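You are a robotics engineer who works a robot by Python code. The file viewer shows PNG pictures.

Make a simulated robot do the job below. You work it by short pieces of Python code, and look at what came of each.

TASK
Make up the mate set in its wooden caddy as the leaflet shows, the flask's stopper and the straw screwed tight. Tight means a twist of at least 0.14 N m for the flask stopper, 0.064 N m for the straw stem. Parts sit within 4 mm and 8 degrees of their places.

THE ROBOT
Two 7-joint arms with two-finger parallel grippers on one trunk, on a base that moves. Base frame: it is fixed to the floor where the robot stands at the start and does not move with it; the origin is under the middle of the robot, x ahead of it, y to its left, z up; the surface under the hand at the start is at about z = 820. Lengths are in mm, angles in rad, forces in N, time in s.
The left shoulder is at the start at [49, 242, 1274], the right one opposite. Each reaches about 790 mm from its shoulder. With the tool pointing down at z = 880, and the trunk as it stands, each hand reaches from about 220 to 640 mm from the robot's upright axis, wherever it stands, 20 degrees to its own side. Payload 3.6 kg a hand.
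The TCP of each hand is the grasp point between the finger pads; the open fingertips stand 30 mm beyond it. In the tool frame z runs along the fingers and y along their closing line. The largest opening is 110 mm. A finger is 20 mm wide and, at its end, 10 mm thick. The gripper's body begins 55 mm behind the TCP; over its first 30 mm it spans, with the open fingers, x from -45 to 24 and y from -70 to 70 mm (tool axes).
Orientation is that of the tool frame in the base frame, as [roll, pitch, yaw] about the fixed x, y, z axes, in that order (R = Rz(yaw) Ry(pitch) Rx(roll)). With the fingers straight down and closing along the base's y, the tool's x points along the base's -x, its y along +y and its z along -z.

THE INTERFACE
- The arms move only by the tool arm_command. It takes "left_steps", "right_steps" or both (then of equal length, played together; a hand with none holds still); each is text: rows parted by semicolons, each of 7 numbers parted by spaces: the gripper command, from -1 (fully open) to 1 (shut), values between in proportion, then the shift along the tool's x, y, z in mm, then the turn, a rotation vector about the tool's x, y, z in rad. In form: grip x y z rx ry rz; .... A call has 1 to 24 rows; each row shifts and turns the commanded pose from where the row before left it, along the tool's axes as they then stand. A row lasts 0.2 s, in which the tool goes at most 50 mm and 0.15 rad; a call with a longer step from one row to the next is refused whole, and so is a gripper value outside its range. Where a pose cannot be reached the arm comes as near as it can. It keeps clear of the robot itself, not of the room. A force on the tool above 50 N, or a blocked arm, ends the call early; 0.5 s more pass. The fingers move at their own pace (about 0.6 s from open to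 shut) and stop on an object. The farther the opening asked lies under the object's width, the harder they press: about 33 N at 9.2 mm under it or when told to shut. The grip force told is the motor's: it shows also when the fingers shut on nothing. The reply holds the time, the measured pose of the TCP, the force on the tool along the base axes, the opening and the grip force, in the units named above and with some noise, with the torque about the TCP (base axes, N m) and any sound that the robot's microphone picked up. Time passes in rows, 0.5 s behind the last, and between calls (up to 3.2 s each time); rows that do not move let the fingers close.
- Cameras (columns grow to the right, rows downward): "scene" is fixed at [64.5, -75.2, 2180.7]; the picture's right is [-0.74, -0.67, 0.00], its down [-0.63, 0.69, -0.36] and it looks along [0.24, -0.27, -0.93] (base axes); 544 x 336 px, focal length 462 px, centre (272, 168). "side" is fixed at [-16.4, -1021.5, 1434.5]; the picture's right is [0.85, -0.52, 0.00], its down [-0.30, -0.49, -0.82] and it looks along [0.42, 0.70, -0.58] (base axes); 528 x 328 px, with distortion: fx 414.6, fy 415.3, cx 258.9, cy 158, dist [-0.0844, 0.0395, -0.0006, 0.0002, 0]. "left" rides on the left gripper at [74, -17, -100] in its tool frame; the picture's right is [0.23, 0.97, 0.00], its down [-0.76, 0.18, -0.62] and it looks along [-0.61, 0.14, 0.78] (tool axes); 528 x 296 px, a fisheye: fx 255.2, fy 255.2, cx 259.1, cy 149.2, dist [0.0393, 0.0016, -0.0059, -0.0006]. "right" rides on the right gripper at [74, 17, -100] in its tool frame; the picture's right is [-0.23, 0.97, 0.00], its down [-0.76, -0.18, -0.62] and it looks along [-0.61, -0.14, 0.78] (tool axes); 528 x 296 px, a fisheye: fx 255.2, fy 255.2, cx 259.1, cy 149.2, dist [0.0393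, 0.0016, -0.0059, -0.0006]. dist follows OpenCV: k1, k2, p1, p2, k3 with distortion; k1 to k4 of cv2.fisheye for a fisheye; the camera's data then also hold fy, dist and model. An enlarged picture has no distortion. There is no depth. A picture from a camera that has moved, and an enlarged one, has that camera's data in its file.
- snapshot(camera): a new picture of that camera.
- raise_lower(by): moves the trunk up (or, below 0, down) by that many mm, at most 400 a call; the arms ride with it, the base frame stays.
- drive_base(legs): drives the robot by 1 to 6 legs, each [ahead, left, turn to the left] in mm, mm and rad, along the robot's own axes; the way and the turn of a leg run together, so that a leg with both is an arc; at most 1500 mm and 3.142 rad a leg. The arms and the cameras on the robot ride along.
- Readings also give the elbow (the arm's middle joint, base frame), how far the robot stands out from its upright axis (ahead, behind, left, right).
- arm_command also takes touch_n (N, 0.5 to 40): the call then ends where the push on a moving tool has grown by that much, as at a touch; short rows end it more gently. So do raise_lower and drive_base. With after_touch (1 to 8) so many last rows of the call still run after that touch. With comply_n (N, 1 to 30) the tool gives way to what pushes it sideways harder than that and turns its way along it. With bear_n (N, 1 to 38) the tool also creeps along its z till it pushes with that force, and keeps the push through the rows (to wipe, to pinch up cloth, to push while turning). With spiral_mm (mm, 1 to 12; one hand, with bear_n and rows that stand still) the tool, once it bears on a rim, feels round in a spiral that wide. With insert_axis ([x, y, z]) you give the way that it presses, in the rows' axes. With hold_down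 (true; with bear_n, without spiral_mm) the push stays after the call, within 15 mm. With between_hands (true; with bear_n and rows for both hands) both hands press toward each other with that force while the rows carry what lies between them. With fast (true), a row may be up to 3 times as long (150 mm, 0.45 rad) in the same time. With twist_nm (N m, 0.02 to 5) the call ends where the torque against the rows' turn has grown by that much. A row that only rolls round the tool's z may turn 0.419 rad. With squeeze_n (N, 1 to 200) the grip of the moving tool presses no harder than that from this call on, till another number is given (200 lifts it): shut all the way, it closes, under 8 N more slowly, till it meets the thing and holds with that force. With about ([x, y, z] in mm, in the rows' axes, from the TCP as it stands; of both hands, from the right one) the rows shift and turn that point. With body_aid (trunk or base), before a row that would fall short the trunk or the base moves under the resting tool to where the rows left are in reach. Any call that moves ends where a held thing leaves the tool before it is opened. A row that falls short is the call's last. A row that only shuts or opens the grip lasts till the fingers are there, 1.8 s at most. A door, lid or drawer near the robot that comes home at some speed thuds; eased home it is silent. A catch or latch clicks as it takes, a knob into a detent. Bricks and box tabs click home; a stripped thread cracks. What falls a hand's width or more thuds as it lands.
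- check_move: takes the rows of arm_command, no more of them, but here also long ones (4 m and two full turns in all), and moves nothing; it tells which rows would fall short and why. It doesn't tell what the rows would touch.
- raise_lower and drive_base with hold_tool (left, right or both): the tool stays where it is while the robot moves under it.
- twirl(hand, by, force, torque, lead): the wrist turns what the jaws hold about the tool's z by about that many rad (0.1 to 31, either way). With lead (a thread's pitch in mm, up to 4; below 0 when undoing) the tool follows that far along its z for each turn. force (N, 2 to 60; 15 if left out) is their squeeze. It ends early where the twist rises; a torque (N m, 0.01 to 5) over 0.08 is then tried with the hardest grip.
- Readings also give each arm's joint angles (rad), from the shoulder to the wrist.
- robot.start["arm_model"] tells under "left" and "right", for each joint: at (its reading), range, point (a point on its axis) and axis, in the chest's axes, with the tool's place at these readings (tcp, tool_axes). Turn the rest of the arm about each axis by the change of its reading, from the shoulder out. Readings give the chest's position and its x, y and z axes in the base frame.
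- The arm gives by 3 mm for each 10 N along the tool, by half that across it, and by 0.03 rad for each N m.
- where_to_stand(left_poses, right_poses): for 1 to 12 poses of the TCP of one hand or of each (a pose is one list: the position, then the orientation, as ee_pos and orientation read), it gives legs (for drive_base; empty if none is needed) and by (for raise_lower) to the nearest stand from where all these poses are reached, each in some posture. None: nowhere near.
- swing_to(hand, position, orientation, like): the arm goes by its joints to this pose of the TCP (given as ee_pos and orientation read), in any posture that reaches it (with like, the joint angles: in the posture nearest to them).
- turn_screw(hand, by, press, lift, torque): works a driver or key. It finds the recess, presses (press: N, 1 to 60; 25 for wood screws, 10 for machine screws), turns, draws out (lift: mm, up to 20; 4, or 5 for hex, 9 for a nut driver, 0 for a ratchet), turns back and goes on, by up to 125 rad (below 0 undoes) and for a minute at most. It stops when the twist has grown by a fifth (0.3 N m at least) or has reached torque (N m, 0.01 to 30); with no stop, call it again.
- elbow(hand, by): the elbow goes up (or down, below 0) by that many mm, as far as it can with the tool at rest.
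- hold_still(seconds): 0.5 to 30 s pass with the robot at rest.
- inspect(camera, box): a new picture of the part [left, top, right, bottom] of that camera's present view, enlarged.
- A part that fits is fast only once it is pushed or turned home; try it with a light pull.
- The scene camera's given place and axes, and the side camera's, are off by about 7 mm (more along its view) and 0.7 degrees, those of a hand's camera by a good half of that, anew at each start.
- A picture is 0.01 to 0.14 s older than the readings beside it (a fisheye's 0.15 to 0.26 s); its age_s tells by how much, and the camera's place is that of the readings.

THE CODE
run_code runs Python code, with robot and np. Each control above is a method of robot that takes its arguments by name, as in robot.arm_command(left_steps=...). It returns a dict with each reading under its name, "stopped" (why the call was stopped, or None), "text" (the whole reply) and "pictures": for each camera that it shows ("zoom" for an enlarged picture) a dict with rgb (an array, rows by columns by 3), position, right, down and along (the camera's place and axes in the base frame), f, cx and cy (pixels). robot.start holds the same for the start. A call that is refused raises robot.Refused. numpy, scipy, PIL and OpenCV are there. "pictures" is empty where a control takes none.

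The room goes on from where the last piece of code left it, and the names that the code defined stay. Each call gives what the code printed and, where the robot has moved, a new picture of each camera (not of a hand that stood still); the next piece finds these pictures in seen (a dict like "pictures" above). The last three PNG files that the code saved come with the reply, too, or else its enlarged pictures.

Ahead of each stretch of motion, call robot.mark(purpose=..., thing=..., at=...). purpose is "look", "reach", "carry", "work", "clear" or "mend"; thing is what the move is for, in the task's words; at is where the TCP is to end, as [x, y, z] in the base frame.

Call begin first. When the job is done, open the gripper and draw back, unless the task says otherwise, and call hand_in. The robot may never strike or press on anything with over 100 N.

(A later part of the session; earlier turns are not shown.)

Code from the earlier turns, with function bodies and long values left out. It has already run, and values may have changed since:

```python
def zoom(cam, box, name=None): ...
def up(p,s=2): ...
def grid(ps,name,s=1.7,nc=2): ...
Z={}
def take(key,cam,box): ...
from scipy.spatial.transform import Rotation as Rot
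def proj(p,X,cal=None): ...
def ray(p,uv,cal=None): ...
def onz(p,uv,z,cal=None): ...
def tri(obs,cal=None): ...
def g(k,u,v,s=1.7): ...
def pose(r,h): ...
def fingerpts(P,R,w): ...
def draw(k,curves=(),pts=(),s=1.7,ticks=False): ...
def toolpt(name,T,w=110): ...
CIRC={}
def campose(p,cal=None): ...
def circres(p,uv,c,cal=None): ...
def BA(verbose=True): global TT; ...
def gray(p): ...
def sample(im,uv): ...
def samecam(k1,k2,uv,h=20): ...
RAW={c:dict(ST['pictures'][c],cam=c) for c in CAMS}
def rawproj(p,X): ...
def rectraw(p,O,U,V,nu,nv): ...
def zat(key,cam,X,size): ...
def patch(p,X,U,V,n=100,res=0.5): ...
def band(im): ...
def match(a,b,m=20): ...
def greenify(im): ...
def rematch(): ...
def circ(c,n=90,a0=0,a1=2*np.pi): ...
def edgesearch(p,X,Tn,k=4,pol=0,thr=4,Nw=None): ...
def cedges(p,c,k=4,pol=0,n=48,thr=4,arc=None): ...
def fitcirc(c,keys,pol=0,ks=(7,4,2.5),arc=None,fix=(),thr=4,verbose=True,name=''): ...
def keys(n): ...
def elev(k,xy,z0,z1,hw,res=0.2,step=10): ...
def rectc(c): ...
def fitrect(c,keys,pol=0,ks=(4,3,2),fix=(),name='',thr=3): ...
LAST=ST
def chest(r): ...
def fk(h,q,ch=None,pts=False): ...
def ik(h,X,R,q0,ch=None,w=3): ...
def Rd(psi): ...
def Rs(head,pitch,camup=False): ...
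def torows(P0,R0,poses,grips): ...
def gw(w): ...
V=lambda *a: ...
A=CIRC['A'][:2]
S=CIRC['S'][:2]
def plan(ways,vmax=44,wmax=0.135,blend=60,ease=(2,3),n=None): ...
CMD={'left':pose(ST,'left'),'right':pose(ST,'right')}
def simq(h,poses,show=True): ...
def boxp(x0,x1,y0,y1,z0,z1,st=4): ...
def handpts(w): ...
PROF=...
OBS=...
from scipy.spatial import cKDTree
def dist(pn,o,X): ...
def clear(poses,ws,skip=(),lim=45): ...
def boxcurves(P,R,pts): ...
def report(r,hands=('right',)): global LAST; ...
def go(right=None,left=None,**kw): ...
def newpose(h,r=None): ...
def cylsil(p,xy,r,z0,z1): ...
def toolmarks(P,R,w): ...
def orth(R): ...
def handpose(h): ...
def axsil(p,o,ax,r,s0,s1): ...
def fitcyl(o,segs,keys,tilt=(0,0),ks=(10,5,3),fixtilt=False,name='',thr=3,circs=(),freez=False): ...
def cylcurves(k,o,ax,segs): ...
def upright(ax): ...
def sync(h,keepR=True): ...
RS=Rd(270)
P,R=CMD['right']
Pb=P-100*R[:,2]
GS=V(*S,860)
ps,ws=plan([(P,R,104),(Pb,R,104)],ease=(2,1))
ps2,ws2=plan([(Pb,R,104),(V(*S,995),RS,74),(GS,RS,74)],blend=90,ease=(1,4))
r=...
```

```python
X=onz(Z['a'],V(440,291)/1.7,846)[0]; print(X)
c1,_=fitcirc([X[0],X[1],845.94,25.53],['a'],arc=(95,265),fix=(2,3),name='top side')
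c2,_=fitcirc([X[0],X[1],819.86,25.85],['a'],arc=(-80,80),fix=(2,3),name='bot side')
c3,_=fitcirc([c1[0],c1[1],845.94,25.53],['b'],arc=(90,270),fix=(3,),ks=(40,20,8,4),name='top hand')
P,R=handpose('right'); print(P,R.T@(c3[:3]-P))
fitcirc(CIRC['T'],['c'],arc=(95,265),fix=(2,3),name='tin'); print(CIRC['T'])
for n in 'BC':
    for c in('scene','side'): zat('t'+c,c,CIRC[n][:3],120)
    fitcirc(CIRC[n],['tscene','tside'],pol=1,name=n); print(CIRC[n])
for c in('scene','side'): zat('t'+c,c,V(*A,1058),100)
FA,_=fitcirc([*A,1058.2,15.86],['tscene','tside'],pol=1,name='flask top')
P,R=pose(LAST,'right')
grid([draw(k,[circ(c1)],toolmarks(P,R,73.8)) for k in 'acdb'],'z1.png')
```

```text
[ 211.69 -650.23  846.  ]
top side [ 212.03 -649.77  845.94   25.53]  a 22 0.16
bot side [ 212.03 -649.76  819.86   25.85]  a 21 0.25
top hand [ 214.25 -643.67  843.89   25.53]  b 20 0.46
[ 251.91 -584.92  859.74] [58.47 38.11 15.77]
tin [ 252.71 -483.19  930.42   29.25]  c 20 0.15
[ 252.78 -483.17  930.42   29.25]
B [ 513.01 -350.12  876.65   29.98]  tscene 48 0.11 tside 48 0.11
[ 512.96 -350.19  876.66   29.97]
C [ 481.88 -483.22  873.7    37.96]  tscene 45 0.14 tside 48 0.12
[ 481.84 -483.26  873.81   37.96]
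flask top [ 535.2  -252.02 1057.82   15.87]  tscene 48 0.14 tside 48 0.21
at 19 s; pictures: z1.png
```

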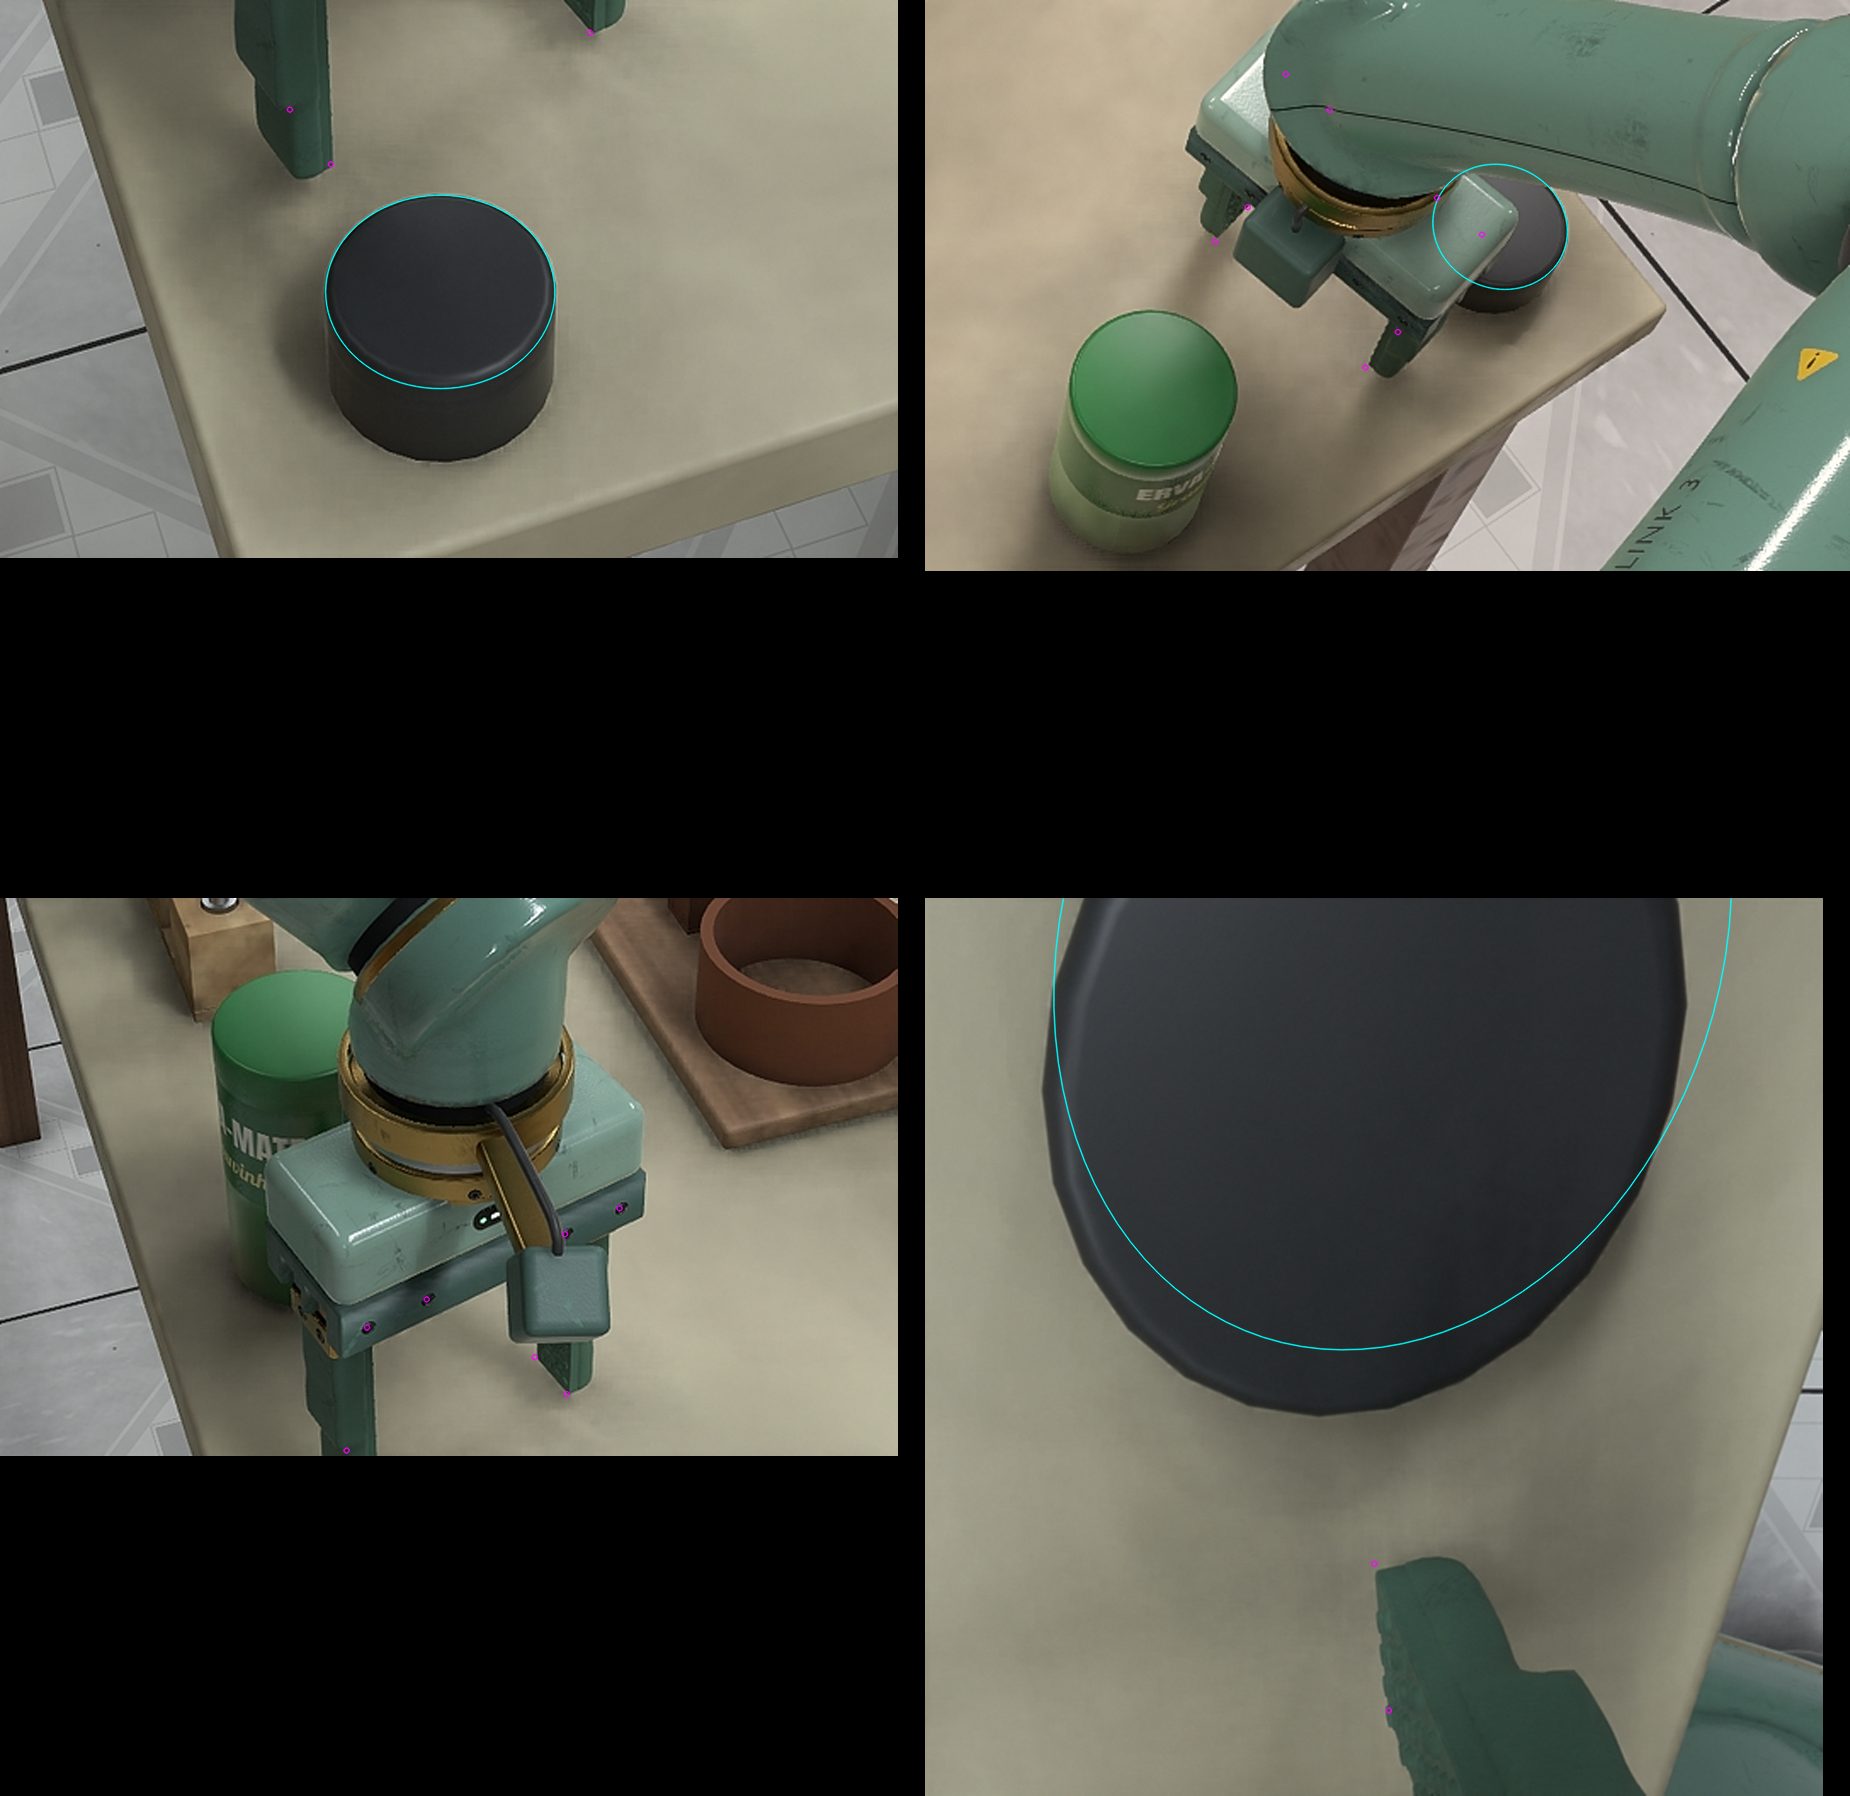

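```python
r=robot.hold_still(seconds=0.5); report(r)
newpose('right')
take('a','side',[205,255,320,327]); take('b','right',[230,0,380,110]); take('c','scene',[320,150,410,206])
c1,_=fitcirc(c1,['a'],arc=(95,265),fix=(2,3),ks=(20,8,3),name='top side')
fitcirc(c1,['c'],arc=(95,265),fix=(2,3),ks=(3,2),name='top scene')
c3,_=fitcirc([c1[0],c1[1],845.94,25.53],['b'],arc=(90,270),fix=(3,),ks=(40,20,8,4),name='top hand')
P,R=handpose('right'); print(P,R.T@(c3[:3]-P))
grid([draw(k,[circ(c1)],toolmarks(P,R,73.8)) for k in 'acb'],'z1.png',s=1)
```

```text
t 19.5 stopped: None chest [28.4, -1.1, 1275.0]
right [ 252.  -586.3  860.7] err [ 1.68 -0.99  0.7 ] rot [-0.17 -0.15  0.33] F [0.1, 0.6, -0.2] M [0.01, 0.02, 0.01] w 73.8 g 0.1 q [0.789, 1.623, -1.543, 1.614, 1.801, -0.852, -1.365]
top side [ 212.   -649.78  845.94   25.53]  a 22 0.18
top scene [ 211.57 -649.26  845.94   25.53]  c 10 0.53
top hand [ 211.76 -647.07  844.31   25.53]  b 18 0.45
[ 251.94 -584.87  859.81] [61.91 40.65 15.43]
at 19 s; pictures: scene, side, z1.png
```

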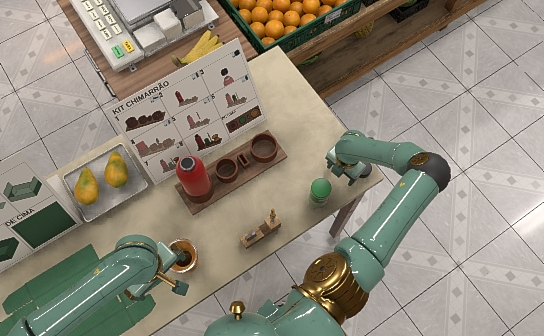

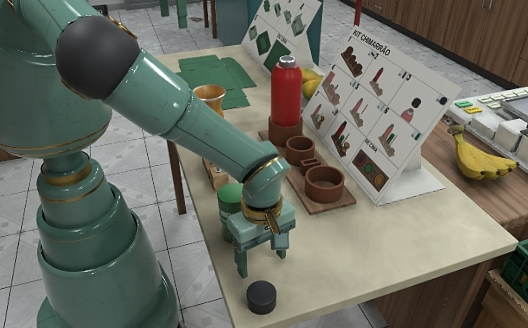

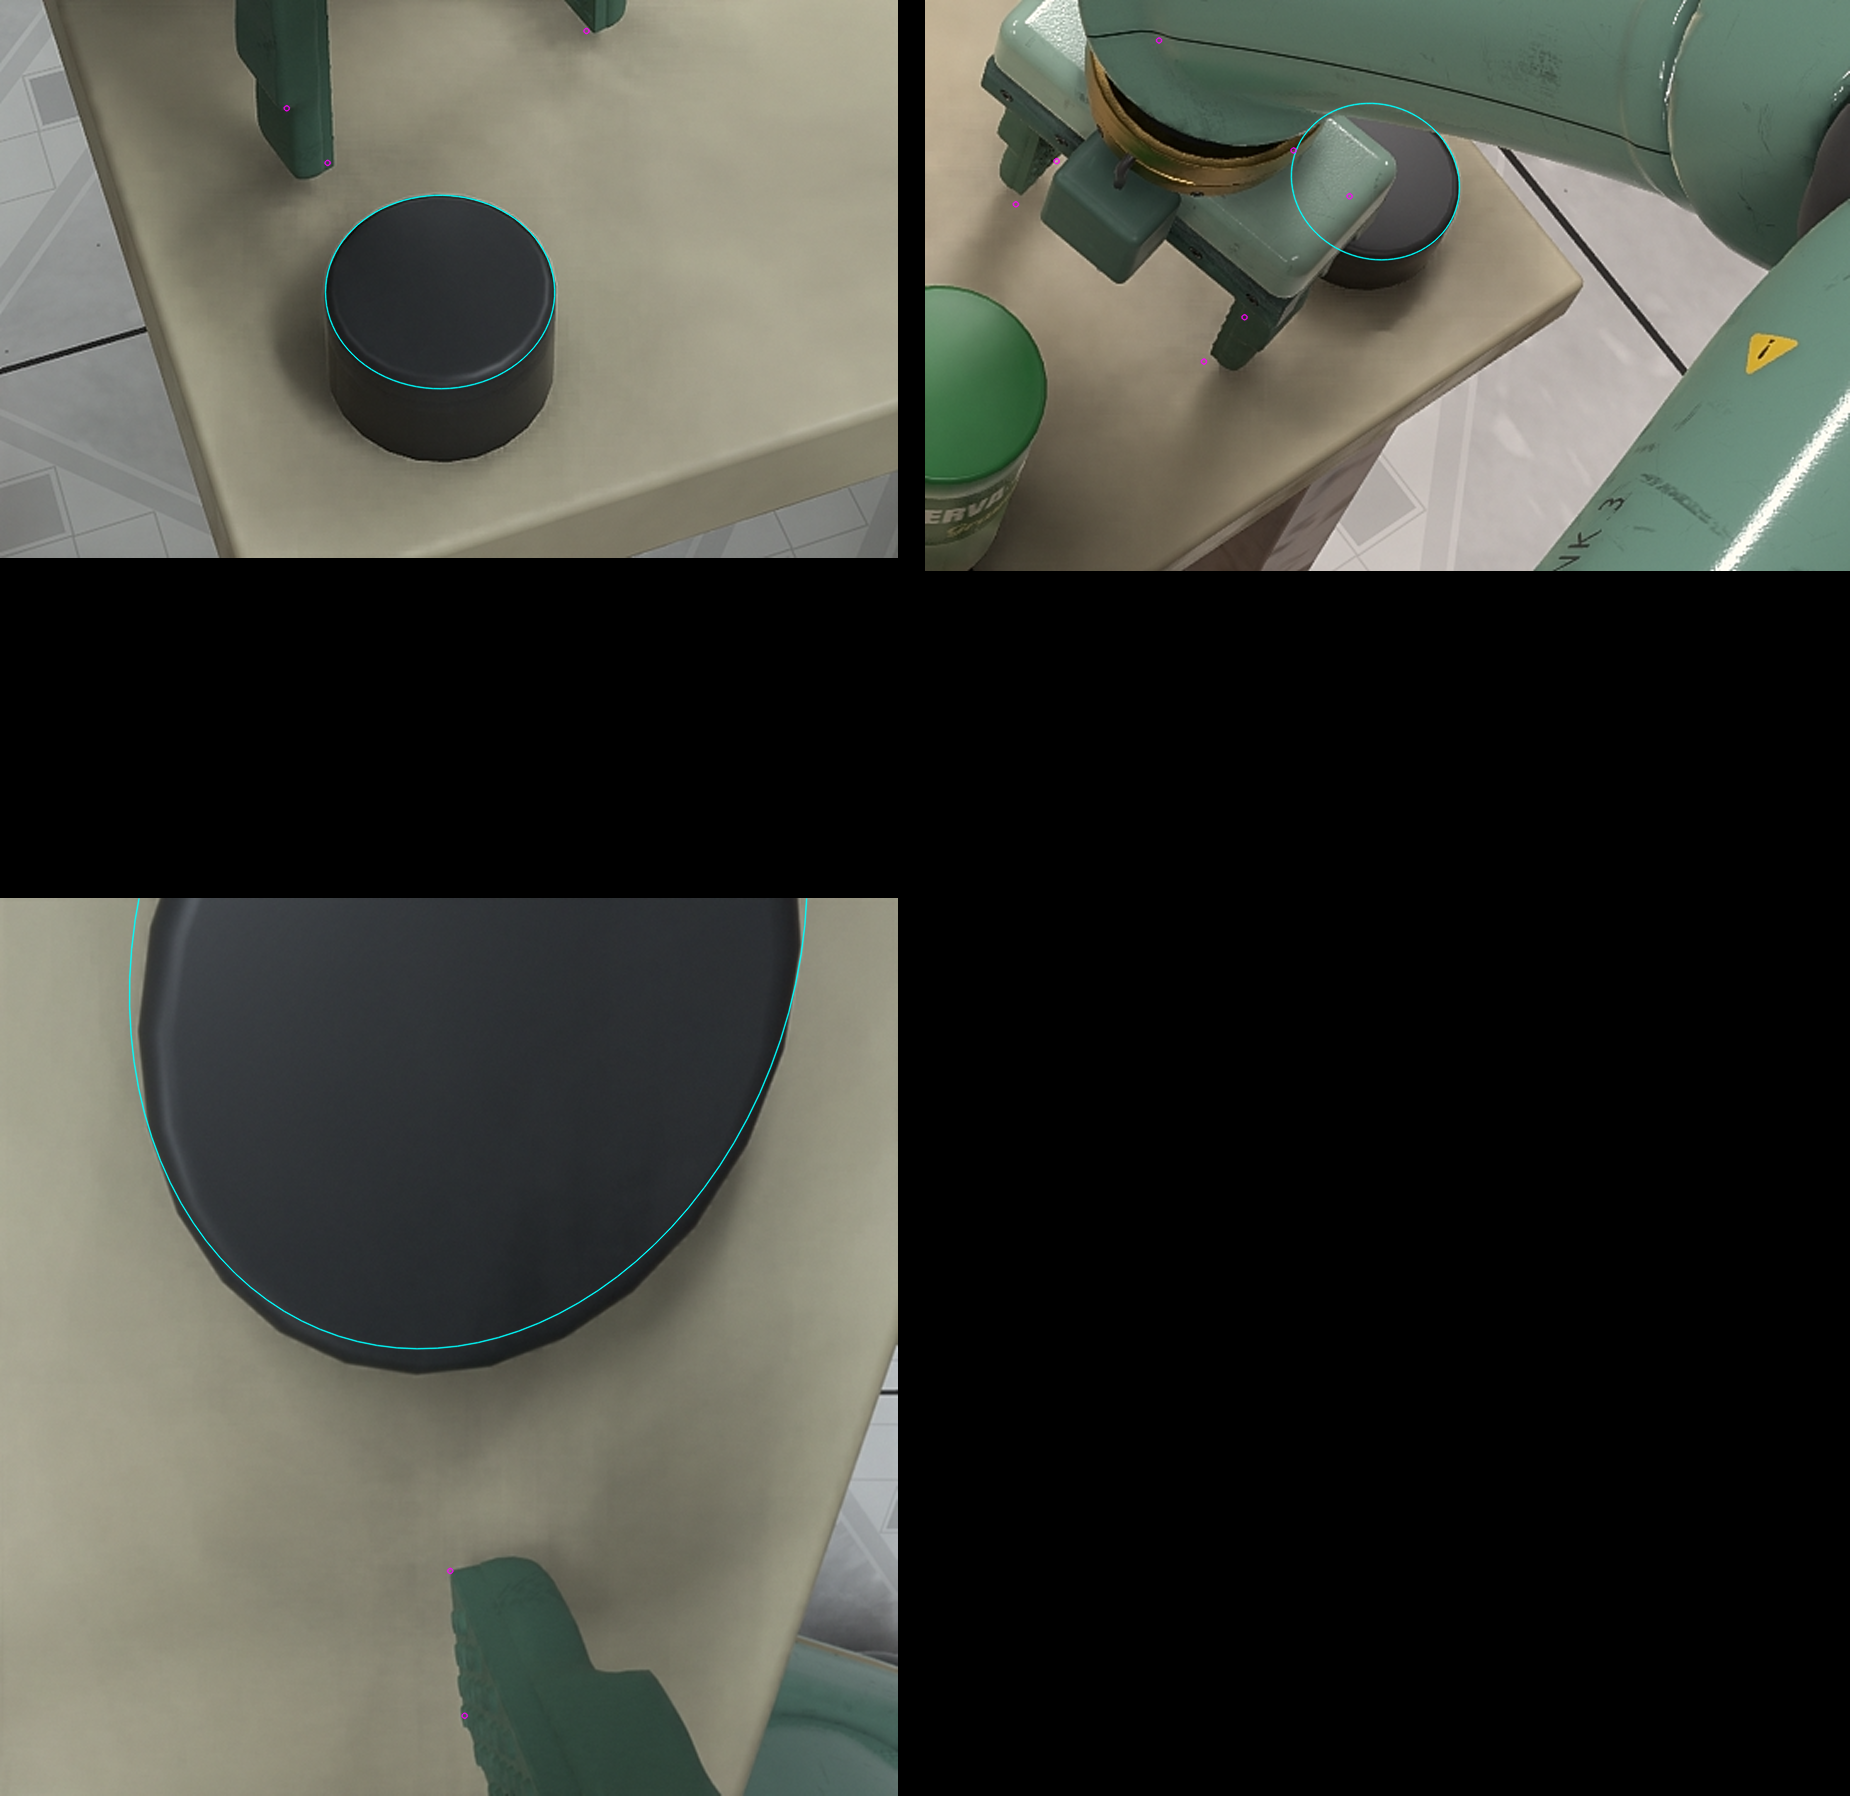

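```python
S=V(212.0,-649.7); OBS['stop']=('stop',V(*S,820))
P,R=CMD['right']
GS=P+R@V(61.9,40.65,4)
ps,ws=plan([(P,R,78),(P+R@V(14,40.65,0),R,86),(GS,R,80)],vmax=25,blend=25,ease=(1.5,2))
print(len(ps)); clear([(p+V(2,-2.5,1),rr) for p,rr in ps],ws)
robot.mark(purpose='mend',thing='flask stopper',at=list(GS))
r=go(right=(ps,ws))
newpose('right')
P,R=handpose('right')
zat('b','right',P+R@V(0,0,18),75)
c3,_=fitcirc([*(P+R@V(0,0,11.4)),25.53],['b'],arc=(90,270),fix=(3,),ks=(30,15,8,4),name='top hand'); print(R.T@(c3[:3]-P))
c4,_=fitcirc([*(P+R@V(0,0,37.4)),25.85],['b'],arc=(-70,70),fix=(3,),ks=(30,15,8,4),name='bot hand'); print(R.T@(c4[:3]-P))
grid([draw(k,[circ(c3),circ(c4)],toolmarks(P,R,LAST['right_width'])) for k in 'b'],'z1.png',nc=1)
```

```text
5
{('table', 'fing'): (7.0, 4), ('stop', 'fing'): (13.7, 4), ('tin', 'back'): (34.6, 0)}
t 20.8 stopped: None chest [28.4, -1.2, 1274.9]
right [ 211.2 -649.8  856.9] err [ 1.53 -2.59  0.9 ] rot [-0.29  0.2   0.39] F [1.0, -0.1, -0.2] M [-0.02, -0.01, 0.03] w 80.8 g 0.0 q [0.745, 1.649, -1.609, 1.419, 2.065, -0.77, -1.751]
  | right joints allow a turn about the tool's z of: [4.712, -1.222]
top hand [ 211.46 -649.28  844.75   25.53]  b 24 0.57
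[ 1.66 -0.69 11.74]
bot hand [ 211.38 -649.32  818.37   25.85]  b 17 0.49
[ 1.66 -0.66 38.13]
at 21 s; pictures: scene, right, side, z1.png
```

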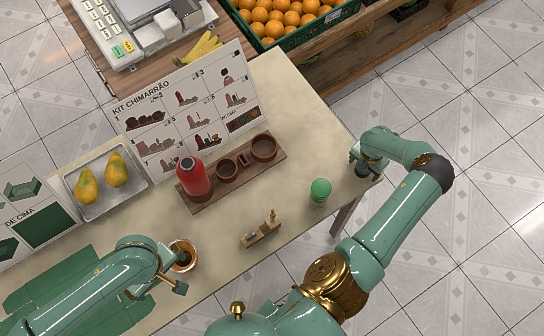

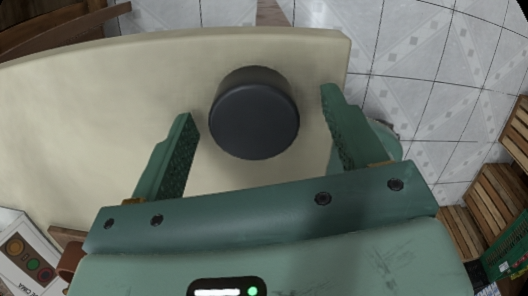

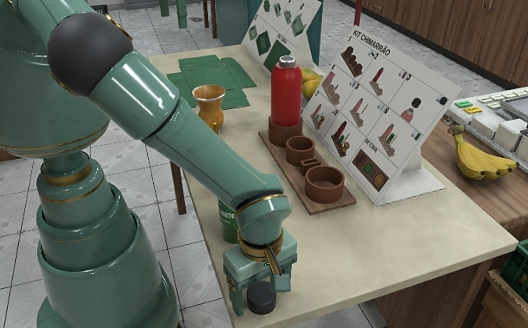

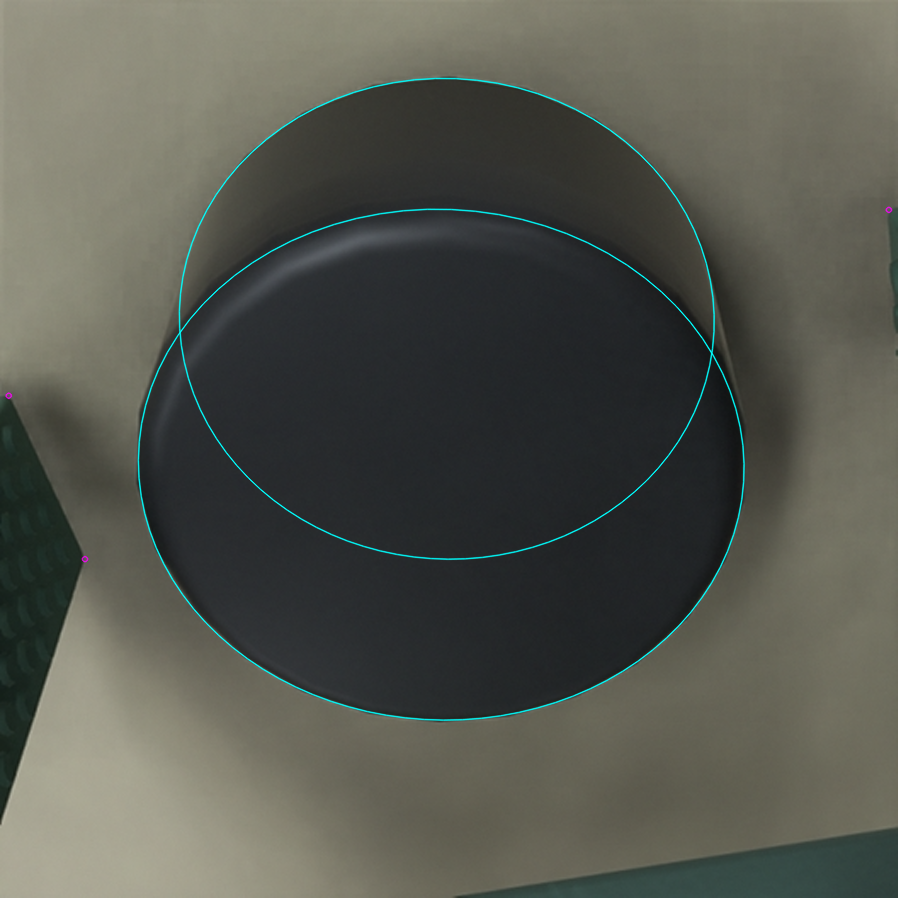

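```python
P,R=CMD['right']; GS=P+R@V(1.66,-0.67,2.0)
robot.mark(purpose='reach',thing='flask stopper',at=list(GS))
r=go(right=([(GS,R)]*2,[64,0]))
def stopper_in_hand():
    newpose('right'); P,R=handpose('right')
    zat('b','right',P+R@V(0,0,18),75)
    c3,_=fitcirc([*(P+R@V(0,0,9.7)),25.53],['b'],arc=(125,235),fix=(2,3),ks=(20,8,4),name='top hand'); print(R.T@(c3[:3]-P))
    c4,_=fitcirc([*(P+R@V(0,0,36.1)),25.85],['b'],arc=(-55,55),fix=(2,3),ks=(20,8,4),name='bot hand'); print(R.T@(c4[:3]-P))
    return c3,c4
c3,c4=stopper_in_hand()
P0,R0=CMD['left']; RL=Rs(-58,28); GL=V(535.3,-252.2,975)-10*RL[:,2]
psL,wsL=plan([(P0,R0,110),(GL-95*RL[:,2]+[0,0,8],RL,110),(GL,RL,110)],blend=50,ease=(2,3))
print(len(psL)); clear(psL,wsL); simq('left',psL[1::2])
print(robot.check_move(left_steps=torows(P0,R0,psL,[-1]*24))['text'])
```

```text
t 21.9 stopped: None chest [28.3, -1.0, 1275.0]
right [ 211.4 -651.5  855. ] err [ 1.06 -2.63  1.  ] rot [-0.29  0.2   0.39] F [-1.0, 0.6, 1.6] M [-0.04, -0.01, 0.01] w 50.2 g 33.1 q [0.745, 1.641, -1.611, 1.403, 2.077, -0.771, -1.765]
  | right joints allow a turn about the tool's z of: [4.712, -1.222]
top hand [ 212.05 -648.81  844.22   25.53]  b 14 0.50
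[-1.41 -0.    9.7 ]
bot hand [ 212.08 -648.54  817.82   25.85]  b 13 0.47
[-1.67 -0.1  36.1 ]
15
{('flask', 'fing'): (15.9, 14), ('gourd', 'cam'): (22.3, 14), ('flask', 'rail'): (11.6, 14), ('flask', 'body'): (31.0, 14), ('flask', 'back'): (25.5, 14)}
[ 366.  -34. 1135.] [ 1.82  0.18 -1.58  1.9   2.17 -1.79  2.17] 0.0 [ 355.  269. 1327.]
[ 391.  -63. 1113.] [ 1.7   0.17 -1.55  1.91  1.83 -1.71  2.  ] 0.0 [ 360.  264. 1288.]
[ 417.  -93. 1091.] [ 1.57  0.16 -1.56  1.89  1.48 -1.55  1.78] 0.0 [ 359.  263. 1248.]
[ 442. -123. 1070.] [ 1.46  0.16 -1.58  1.83  1.13 -1.3   1.53] 0.0 [ 354.  263. 1213.]
[ 468. -152. 1048.] [ 1.37  0.15 -1.63  1.7   0.81 -0.95  1.29] 0.0 [ 348.  259. 1185.]
[ 498. -192. 1018.] [ 1.3   0.04 -1.67  1.42  0.58 -0.6   1.1 ] 0.0 [ 341.  225. 1164.]
[ 526. -237.  985.] [ 1.29 -0.17 -1.76  1.03  0.6  -0.36  1.  ] 0.1 [ 328.  159. 1161.]
every row is in reach
at 22 s; pictures: scene, right, side, 204_zoom.png, 205_zoom.png
```

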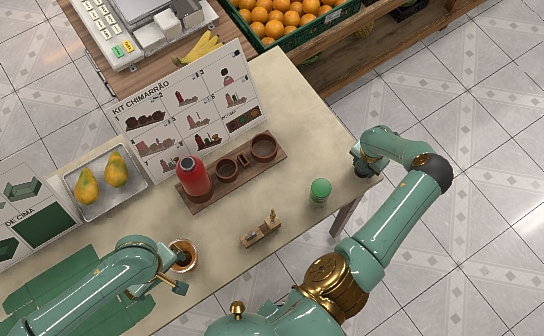

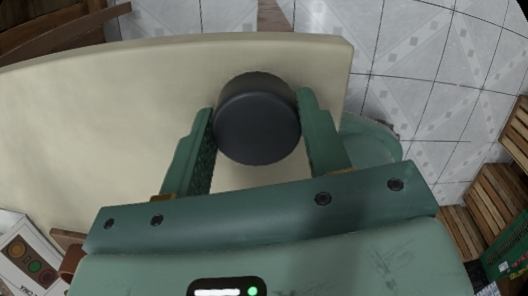

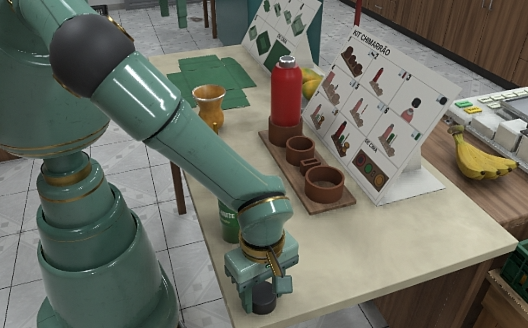

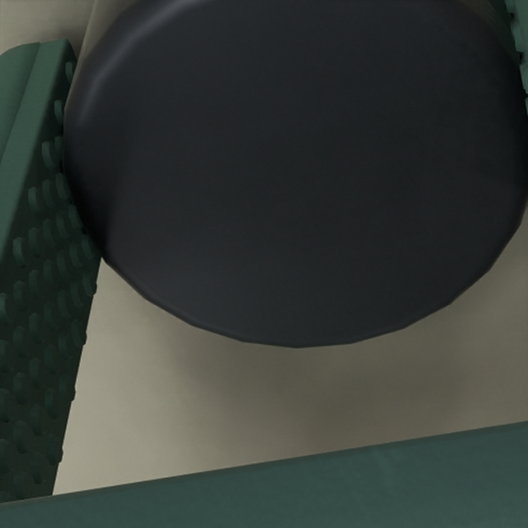

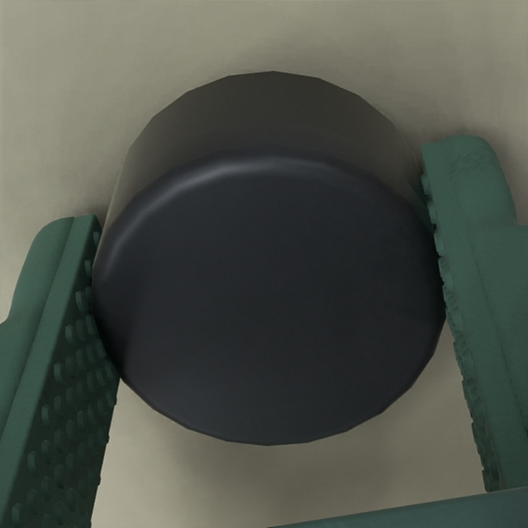

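```python
P,R=handpose('right')
c3,_=fitcirc(c3,['b'],arc=(115,245),fix=(3,),ks=(4,3),name='top hand'); print(R.T@(c3[:3]-P))
c4,_=fitcirc(c4,['b'],arc=(-65,65),fix=(3,),ks=(4,3),name='bot hand'); print(R.T@(c4[:3]-P))
PROF['sweep']=([0,20,20.1,85,85.1,118,118.1,260],[42,42,47,47,61,61,105,105])
def minclear(P,R,w,names):
    X=P+np.vstack(list(handpts(w).values()))@R.T
    return [round(float(dist(*OBS[n],X).min())) for n in names]
OBS['sweep']=('sweep',V(*A,1046))
qL=V(1.29,-0.17,-1.76,1.03,0.6,-0.36,1.)
for head in(-35,-45,-58,-70,-80):
  for pitch,z in((28,945),(20,955),(35,935),(12,970)):
    RL=Rs(head,pitch); GL=V(535.3,-252.2,z)-12*RL[:,2]
    q,e=ik('left',GL,RL,qL,w=0.5)
    print(head,pitch,z,q,round(e,1),minclear(GL,RL,100,['sweep','gourd','rA']))
```

```text
top hand [ 212.47 -647.11  842.38   25.53]  b 17 0.26
[-3.1  -0.43 11.54]
bot hand [ 212.22 -648.13  816.64   25.85]  b 15 0.38
[-2.09 -0.24 37.28]
-35 28 945 [ 1.07 -0.34 -1.61  0.87  0.19 -0.79  1.51] 0.0 [25, 10, 36]
-35 20 955 [ 1.   -0.32 -1.56  0.9  -0.12 -0.76  1.65] 0.0 [29, 17, 48]
-35 35 935 [ 1.14 -0.39 -1.67  0.79  0.46 -0.79  1.39] 0.0 [22, 6, 25]
-35 12 970 [ 0.99 -0.3  -1.59  0.91 -0.38 -0.77  1.88] 0.0 [33, 23, 65]
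-45 28 945 [ 1.09 -0.27 -1.6   0.9   0.27 -0.58  1.26] 0.0 [25, 8, 36]
-45 20 955 [ 0.96 -0.25 -1.44  0.93 -0.1  -0.51  1.32] 0.0 [29, 17, 48]
-45 35 935 [ 1.19 -0.33 -1.72  0.83  0.58 -0.6   1.16] 0.0 [22, 3, 25]
-45 12 970 [ 0.82 -0.26 -1.24  0.95 -0.49 -0.39  1.35] 0.0 [33, 23, 65]
-58 28 945 [ 1.22 -0.25 -1.8   0.85  0.56 -0.24  0.96] 0.0 [25, 13, 36]
-58 20 955 [ 1.05 -0.2  -1.52  0.88  0.26 -0.19  0.88] 0.0 [29, 21, 48]
-58 35 935 [ 1.35 -0.33 -2.04  0.77  1.03 -0.23  0.79] 0.0 [22, 9, 25]
-58 12 970 [ 0.91 -0.2  -1.29  0.89  0.12 -0.08  0.67] 0.0 [33, 28, 65]
-70 28 945 [ 1.   -0.29 -1.17  0.68  1.55 -0.51 -0.66] 0.0 [25, 34, 36]
-70 20 955 [ 1.26 -0.26 -1.94  0.71  0.43  0.22  0.9 ] 0.0 [29, 40, 48]
-70 35 935 [ 1.06 -0.34 -1.22  0.59  1.51 -0.6  -0.52] 0.0 [22, 32, 25]
-70 12 970 [ 1.16 -0.22 -1.74  0.71  0.38  0.29  0.69] 0.0 [33, 34, 65]
-80 28 945 [ 1.19 -0.4  -1.63  0.32 -0.78  0.66  1.49] 1.6 [25, 60, 36]
-80 20 955 [ 1.2  -0.4  -1.9   0.29 -0.15  0.69  1.13] 0.2 [29, 55, 48]
-80 35 935 [ 1.19 -0.4  -1.56  0.36  2.35 -0.68 -1.03] 6.4 [22, 59, 25]
-80 12 970 [ 1.18 -0.4  -1.95  0.26  0.11  0.78  0.88] 0.1 [33, 48, 65]
at 22 s; pictures: none, as the robot has not moved
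```

```python
OBS.pop('sweep'); OBS.pop('stop')
P0,R0=CMD['left']; RL=Rs(-45,14); GL=V(535.3,-252.2,972)-12*RL[:,2]
psL,wsL=plan([(P0,R0,110),(GL-90*RL[:,2]+[0,0,35],RL,110),(GL,RL,106)],blend=50,ease=(2,4))
print(len(psL)); clear(psL,wsL); simq('left',psL[1::2])
print(robot.check_move(left_steps=torows(P0,R0,psL,[-1]*24))['text'])
sync('right',False)
P,R=CMD['right']; SH=V(-1.6,-0.1,36.2)   # stopper's lower rim centre in the tool
Rz=lambda d: Rot.from_euler('z',d,degrees=True).as_matrix()
R2=Rz(78)@R; H=V(535.2,-252.0,1057.8+8)-R2@SH
ps,ws=plan([(P,R,0),(P+[10,10,170],Rz(15)@R,0),(H+[-50,-65,45],Rz(70)@R,0),(H+[0,0,35],R2,0),(H,R2,0)],blend=80,ease=(2,4))
print(len(ps),H); clear(ps,[52]*len(ps)); simq('right',ps[1::2])
print(robot.check_move(right_steps=torows(P,R,ps,[1]*24))['text'])
```

```text
17
{('gourd', 'cam'): (-2.3, 14), ('flask', 'fing'): (13.7, 16), ('flask', 'rail'): (21.0, 16), ('gourd', 'wrist'): (36.7, 16), ('flask', 'back'): (35.3, 16), ('flask', 'body'): (40.7, 16)}
[ 362.  -33. 1136.] [ 1.85  0.18 -1.59  1.92  2.17 -1.79  2.23] 0.0 [ 354.  267. 1334.]
[ 381.  -61. 1117.] [ 1.75  0.15 -1.59  1.96  1.82 -1.73  2.19] 0.0 [ 359.  258. 1304.]
[ 401.  -89. 1097.] [ 1.65  0.12 -1.63  1.98  1.45 -1.65  2.12] 0.0 [ 361.  251. 1270.]
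[ 420. -117. 1077.] [ 1.55  0.11 -1.7   1.95  1.05 -1.51  2.04] 0.0 [ 359.  245. 1238.]
[ 439. -145. 1058.] [ 1.47  0.08 -1.8   1.86  0.63 -1.32  1.99] 0.0 [ 355.  238. 1212.]
[ 460. -173. 1037.] [ 1.4   0.03 -1.9   1.7   0.19 -1.11  2.03] 0.0 [ 349.  224. 1188.]
[ 496. -213. 1004.] [ 1.33 -0.11 -1.95  1.35 -0.09 -0.88  2.11] 0.0 [ 336.  181. 1166.]
[ 523. -240.  979.] [ 1.27 -0.24 -1.97  1.03 -0.22 -0.7   2.17] 0.0 [ 318.  140. 1152.]
every row is in reach
19 [ 536.6  -252.26 1102.01]
{('table', 'fing'): (22.3, 0), ('flask', 'fing'): (15.0, 18)}
[ 215. -648.  912.] [ 0.78  1.77 -1.51  1.55  2.05 -0.91 -1.74] 0.0 [  27. -554. 1301.]
[ 225. -637.  993.] [ 0.8   1.92 -1.34  1.7   2.11 -1.14 -1.75] 0.0 [  -1. -545. 1339.]
[ 260. -595. 1042.] [ 0.8   1.94 -1.14  1.83  2.13 -1.35 -1.68] 0.0 [  -1. -543. 1347.]
[ 313. -530. 1067.] [ 0.81  1.79 -0.93  1.93  2.13 -1.61 -1.5 ] 0.0 [  31. -552. 1319.]
[ 366. -465. 1091.] [ 0.98  1.51 -0.85  1.94  2.21 -2.   -1.29] 0.1 [  91. -553. 1264.]
[ 419. -400. 1116.] [ 1.23  1.23 -0.95  1.87  2.33 -2.29 -1.13] 0.1 [ 170. -529. 1237.]
[ 473. -334. 1140.] [ 1.41  0.97 -1.05  1.71  2.41 -2.44 -1.12] 0.0 [ 243. -485. 1240.]
[ 524. -269. 1140.] [ 1.44  0.71 -1.07  1.5   2.34 -2.49 -1.21] 0.0 [ 299. -426. 1235.]
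[ 537. -252. 1110.] [ 1.36  0.63 -1.02  1.45  2.22 -2.45 -1.29] 0.0 [ 307. -407. 1213.]
every row is in reach
at 22 s; pictures: scene, side
```

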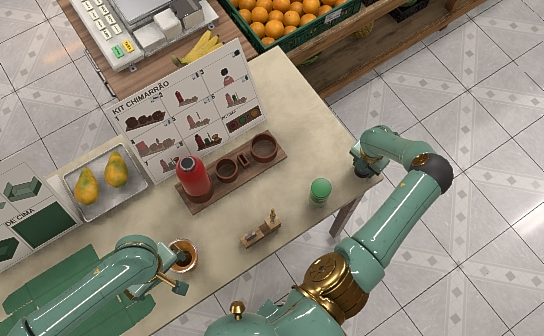

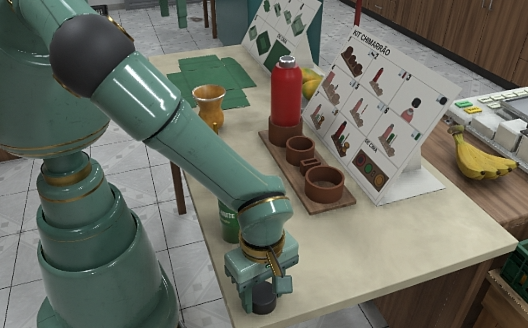

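```python
P0,R0=CMD['left']; RL=Rs(-47,16); GL=V(535.3,-252.2,976)-10*RL[:,2]
waysL=[(P0,R0,110),(GL-62*RL[:,2]+[0,0,62],RL,110),(GL,RL,106)]
psL,wsL=plan(waysL,blend=45,ease=(2,4))
print(len(psL)); clear(*plan(waysL,blend=45,n=60))
print(robot.check_move(left_steps=torows(P0,R0,psL,[-1]*24))['text'])
OBS['sweep']=('sweep',V(*A,1046)); print(minclear(GL,RL,100,['sweep'])); OBS.pop('sweep')
psL,wsL=plan(waysL,blend=45,ease=(2,4),n=17)
for i in range(0,19,2):
    a=psL[min(i,16)]; b=ps[i]
    print(i,round(cKDTree(a[0]+np.vstack(list(handpts(110).values()))@a[1].T).query(b[0]+np.vstack(list(handpts(52).values()))@b[1].T)[0].min()),end='; ')
```

```text
16
{('flask', 'fing'): (13.7, 59), ('gourd', 'cam'): (5.7, 56), ('flask', 'rail'): (18.4, 59), ('flask', 'body'): (38.4, 59), ('flask', 'back'): (33.1, 59)}
every row is in reach
[24]
0 529; 2 495; 4 439; 6 344; 8 243; 10 156; 12 77; 14 83; 16 67; 18 48;
at 22 s; pictures: scene, side
```

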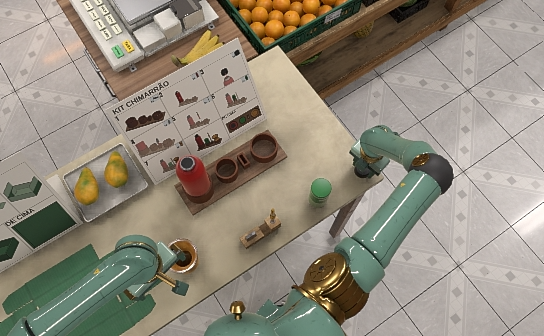

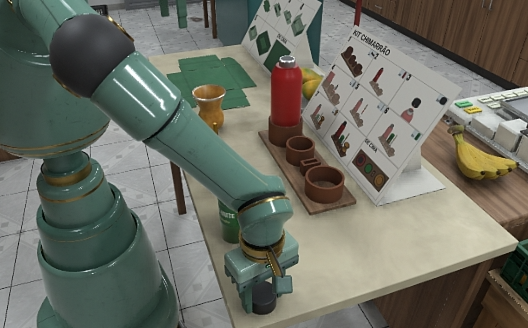

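```python
_hp0=handpts
def handptsL(w):
    d=_hp0(w); d['cam']=np.vstack([d['cam'],boxp(35,70,2,24,-140,-115)])*[1,-1,1]; return d
HL=np.vstack(list(handptsL(106).values())); CL=handptsL(106)['cam']
for head in(-47,-58,-65):
  for pitch,z in((16,976),(20,975),(24,968),(28,958)):
    RL=Rs(head,pitch); GL=V(535.3,-252.2,z)-10*RL[:,2]; hd=RL[:,2]*[1,1,0]; hd/=np.linalg.norm(hd)
    waysL=[(P0,R0,110),(GL-45*hd+[0,0,85],RL,110),(GL,RL,106)]
    pp,_=plan(waysL,blend=40,n=50)
    cg=min(dist(*OBS['gourd'],P+CL@R.T).min() for P,R in pp[25:]); cf=min(dist(*OBS['flask'],P+HL@R.T).min() for P,R in pp[25::2])
    q=np.array(LAST['left_joint angles'])
    for P,R in pp[::4]+pp[-1:]: q,e=ik('left',P,R,q)
    print(head,pitch,z,'gourd',round(cg),'flask',round(cf),'sweep',round(dist('sweep',V(*A,1046),GL+HL@RL.T).min()),q,round(e,1))
```

```text
-47 16 976 gourd 13 flask 14 sweep 24 [ 1.18 -0.23 -1.78  0.98 -0.23 -0.55  1.88] 0.0
-47 20 975 gourd 14 flask 14 sweep 19 [ 1.2  -0.23 -1.77  0.99 -0.02 -0.55  1.7 ] 0.0
-47 24 968 gourd 14 flask 12 sweep 14 [ 1.22 -0.25 -1.78  0.97  0.16 -0.54  1.56] 0.0
-47 28 958 gourd 13 flask 8 sweep 14 [ 1.23 -0.27 -1.79  0.93  0.33 -0.54  1.42] 0.0
-58 16 976 gourd 8 flask 14 sweep 24 [ 1.06 -0.18 -1.51  0.93 -0.05 -0.18  1.18] 0.0
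-58 20 975 gourd 10 flask 14 sweep 19 [ 1.13 -0.19 -1.6   0.94  0.2  -0.24  1.09] 0.0
-58 24 968 gourd 9 flask 12 sweep 14 [ 1.19 -0.2  -1.68  0.92  0.42 -0.27  0.98] 0.0
-58 28 958 gourd 8 flask 8 sweep 14 [ 1.23 -0.23 -1.74  0.88  0.64 -0.29  0.86] 0.0
-65 16 976 gourd 7 flask 14 sweep 24 [ 1.15 -0.19 -1.64  0.85  0.35  0.03  0.8 ] 0.0
-65 20 975 gourd 7 flask 14 sweep 19 [ 1.23 -0.2  -1.76  0.87  0.59 -0.02  0.72] 0.0
-65 24 968 gourd 6 flask 12 sweep 14 [ 1.3  -0.23 -1.89  0.85  0.85 -0.03  0.63] 0.0
-65 28 958 gourd 5 flask 8 sweep 14 [ 1.26 -0.24 -1.79  0.81  1.46 -0.17 -0.01] 0.1
at 22 s; pictures: none, as the robot has not moved
```

```python
RL=Rs(-42,17); GL=V(535.3,-252.2,978)-10*RL[:,2]; hd=RL[:,2]*[1,1,0]; hd/=np.linalg.norm(hd)
waysL=[(P0,R0,110),(GL-45*hd+[0,0,85],RL,110),(GL,RL,106)]
pp,_=plan(waysL,blend=40,n=50)
cg=min(dist(*OBS['gourd'],P+HL@R.T).min() for P,R in pp[20:]); cf=min(dist(*OBS['flask'],P+HL@R.T).min() for P,R in pp[20:]); print(cg,cf)
psL,wsL=plan(waysL,blend=40,ease=(2,5))
ck=robot.check_move(left_steps=torows(P0,R0,psL,[-1]*24))['text']; print(ck)
if cg>14 and cf>12 and 'every row' in ck:
    robot.mark(purpose='reach',thing='flask',at=list(GL))
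    r=go(left=(psL+psL[-1:],wsL+wsL[-1:]))
    newpose('left'); take('a','left',[130,20,390,200])
    o,ax=fitcyl(V(535.3,-252.2,978),[(39,-70,25)],['a'],fixtilt=True,ks=(25,10,4))
    P,R=handpose('left'); print(P,'in tool',R.T@(o-P))
    grid([draw('a',cylcurves('a',o,ax,[(39,-70,34)]),toolmarks(P,R,106))],'z1.png',nc=1)
```

```text
21.550983545764804 13.644951096632072
every row is in reach
t 25.6 stopped: None chest [29.4, -0.7, 1276.1]
left [ 526.5 -245.4  980.5] err [-1.69  0.4  -0.42] rot [0.23 0.19 0.28] F [0.5, -0.2, 0.0] M [0.01, -0.02, -0.02] w 107.0 g 0.0 q [1.22, -0.264, -1.859, 1.002, -0.07, -0.712, 1.946]
  | left joints allow a turn about the tool's z of: [5.411, -1.745]
 [ 537.17 -254.2   978.  ] tilt deg [0. 0.] a:27/31(0.1) a:28/30(0.1)
[ 527.03 -247.01  982.58] in tool [ 0.75  1.44 13.15]
at 26 s; pictures: scene, left, side, z1.png
```

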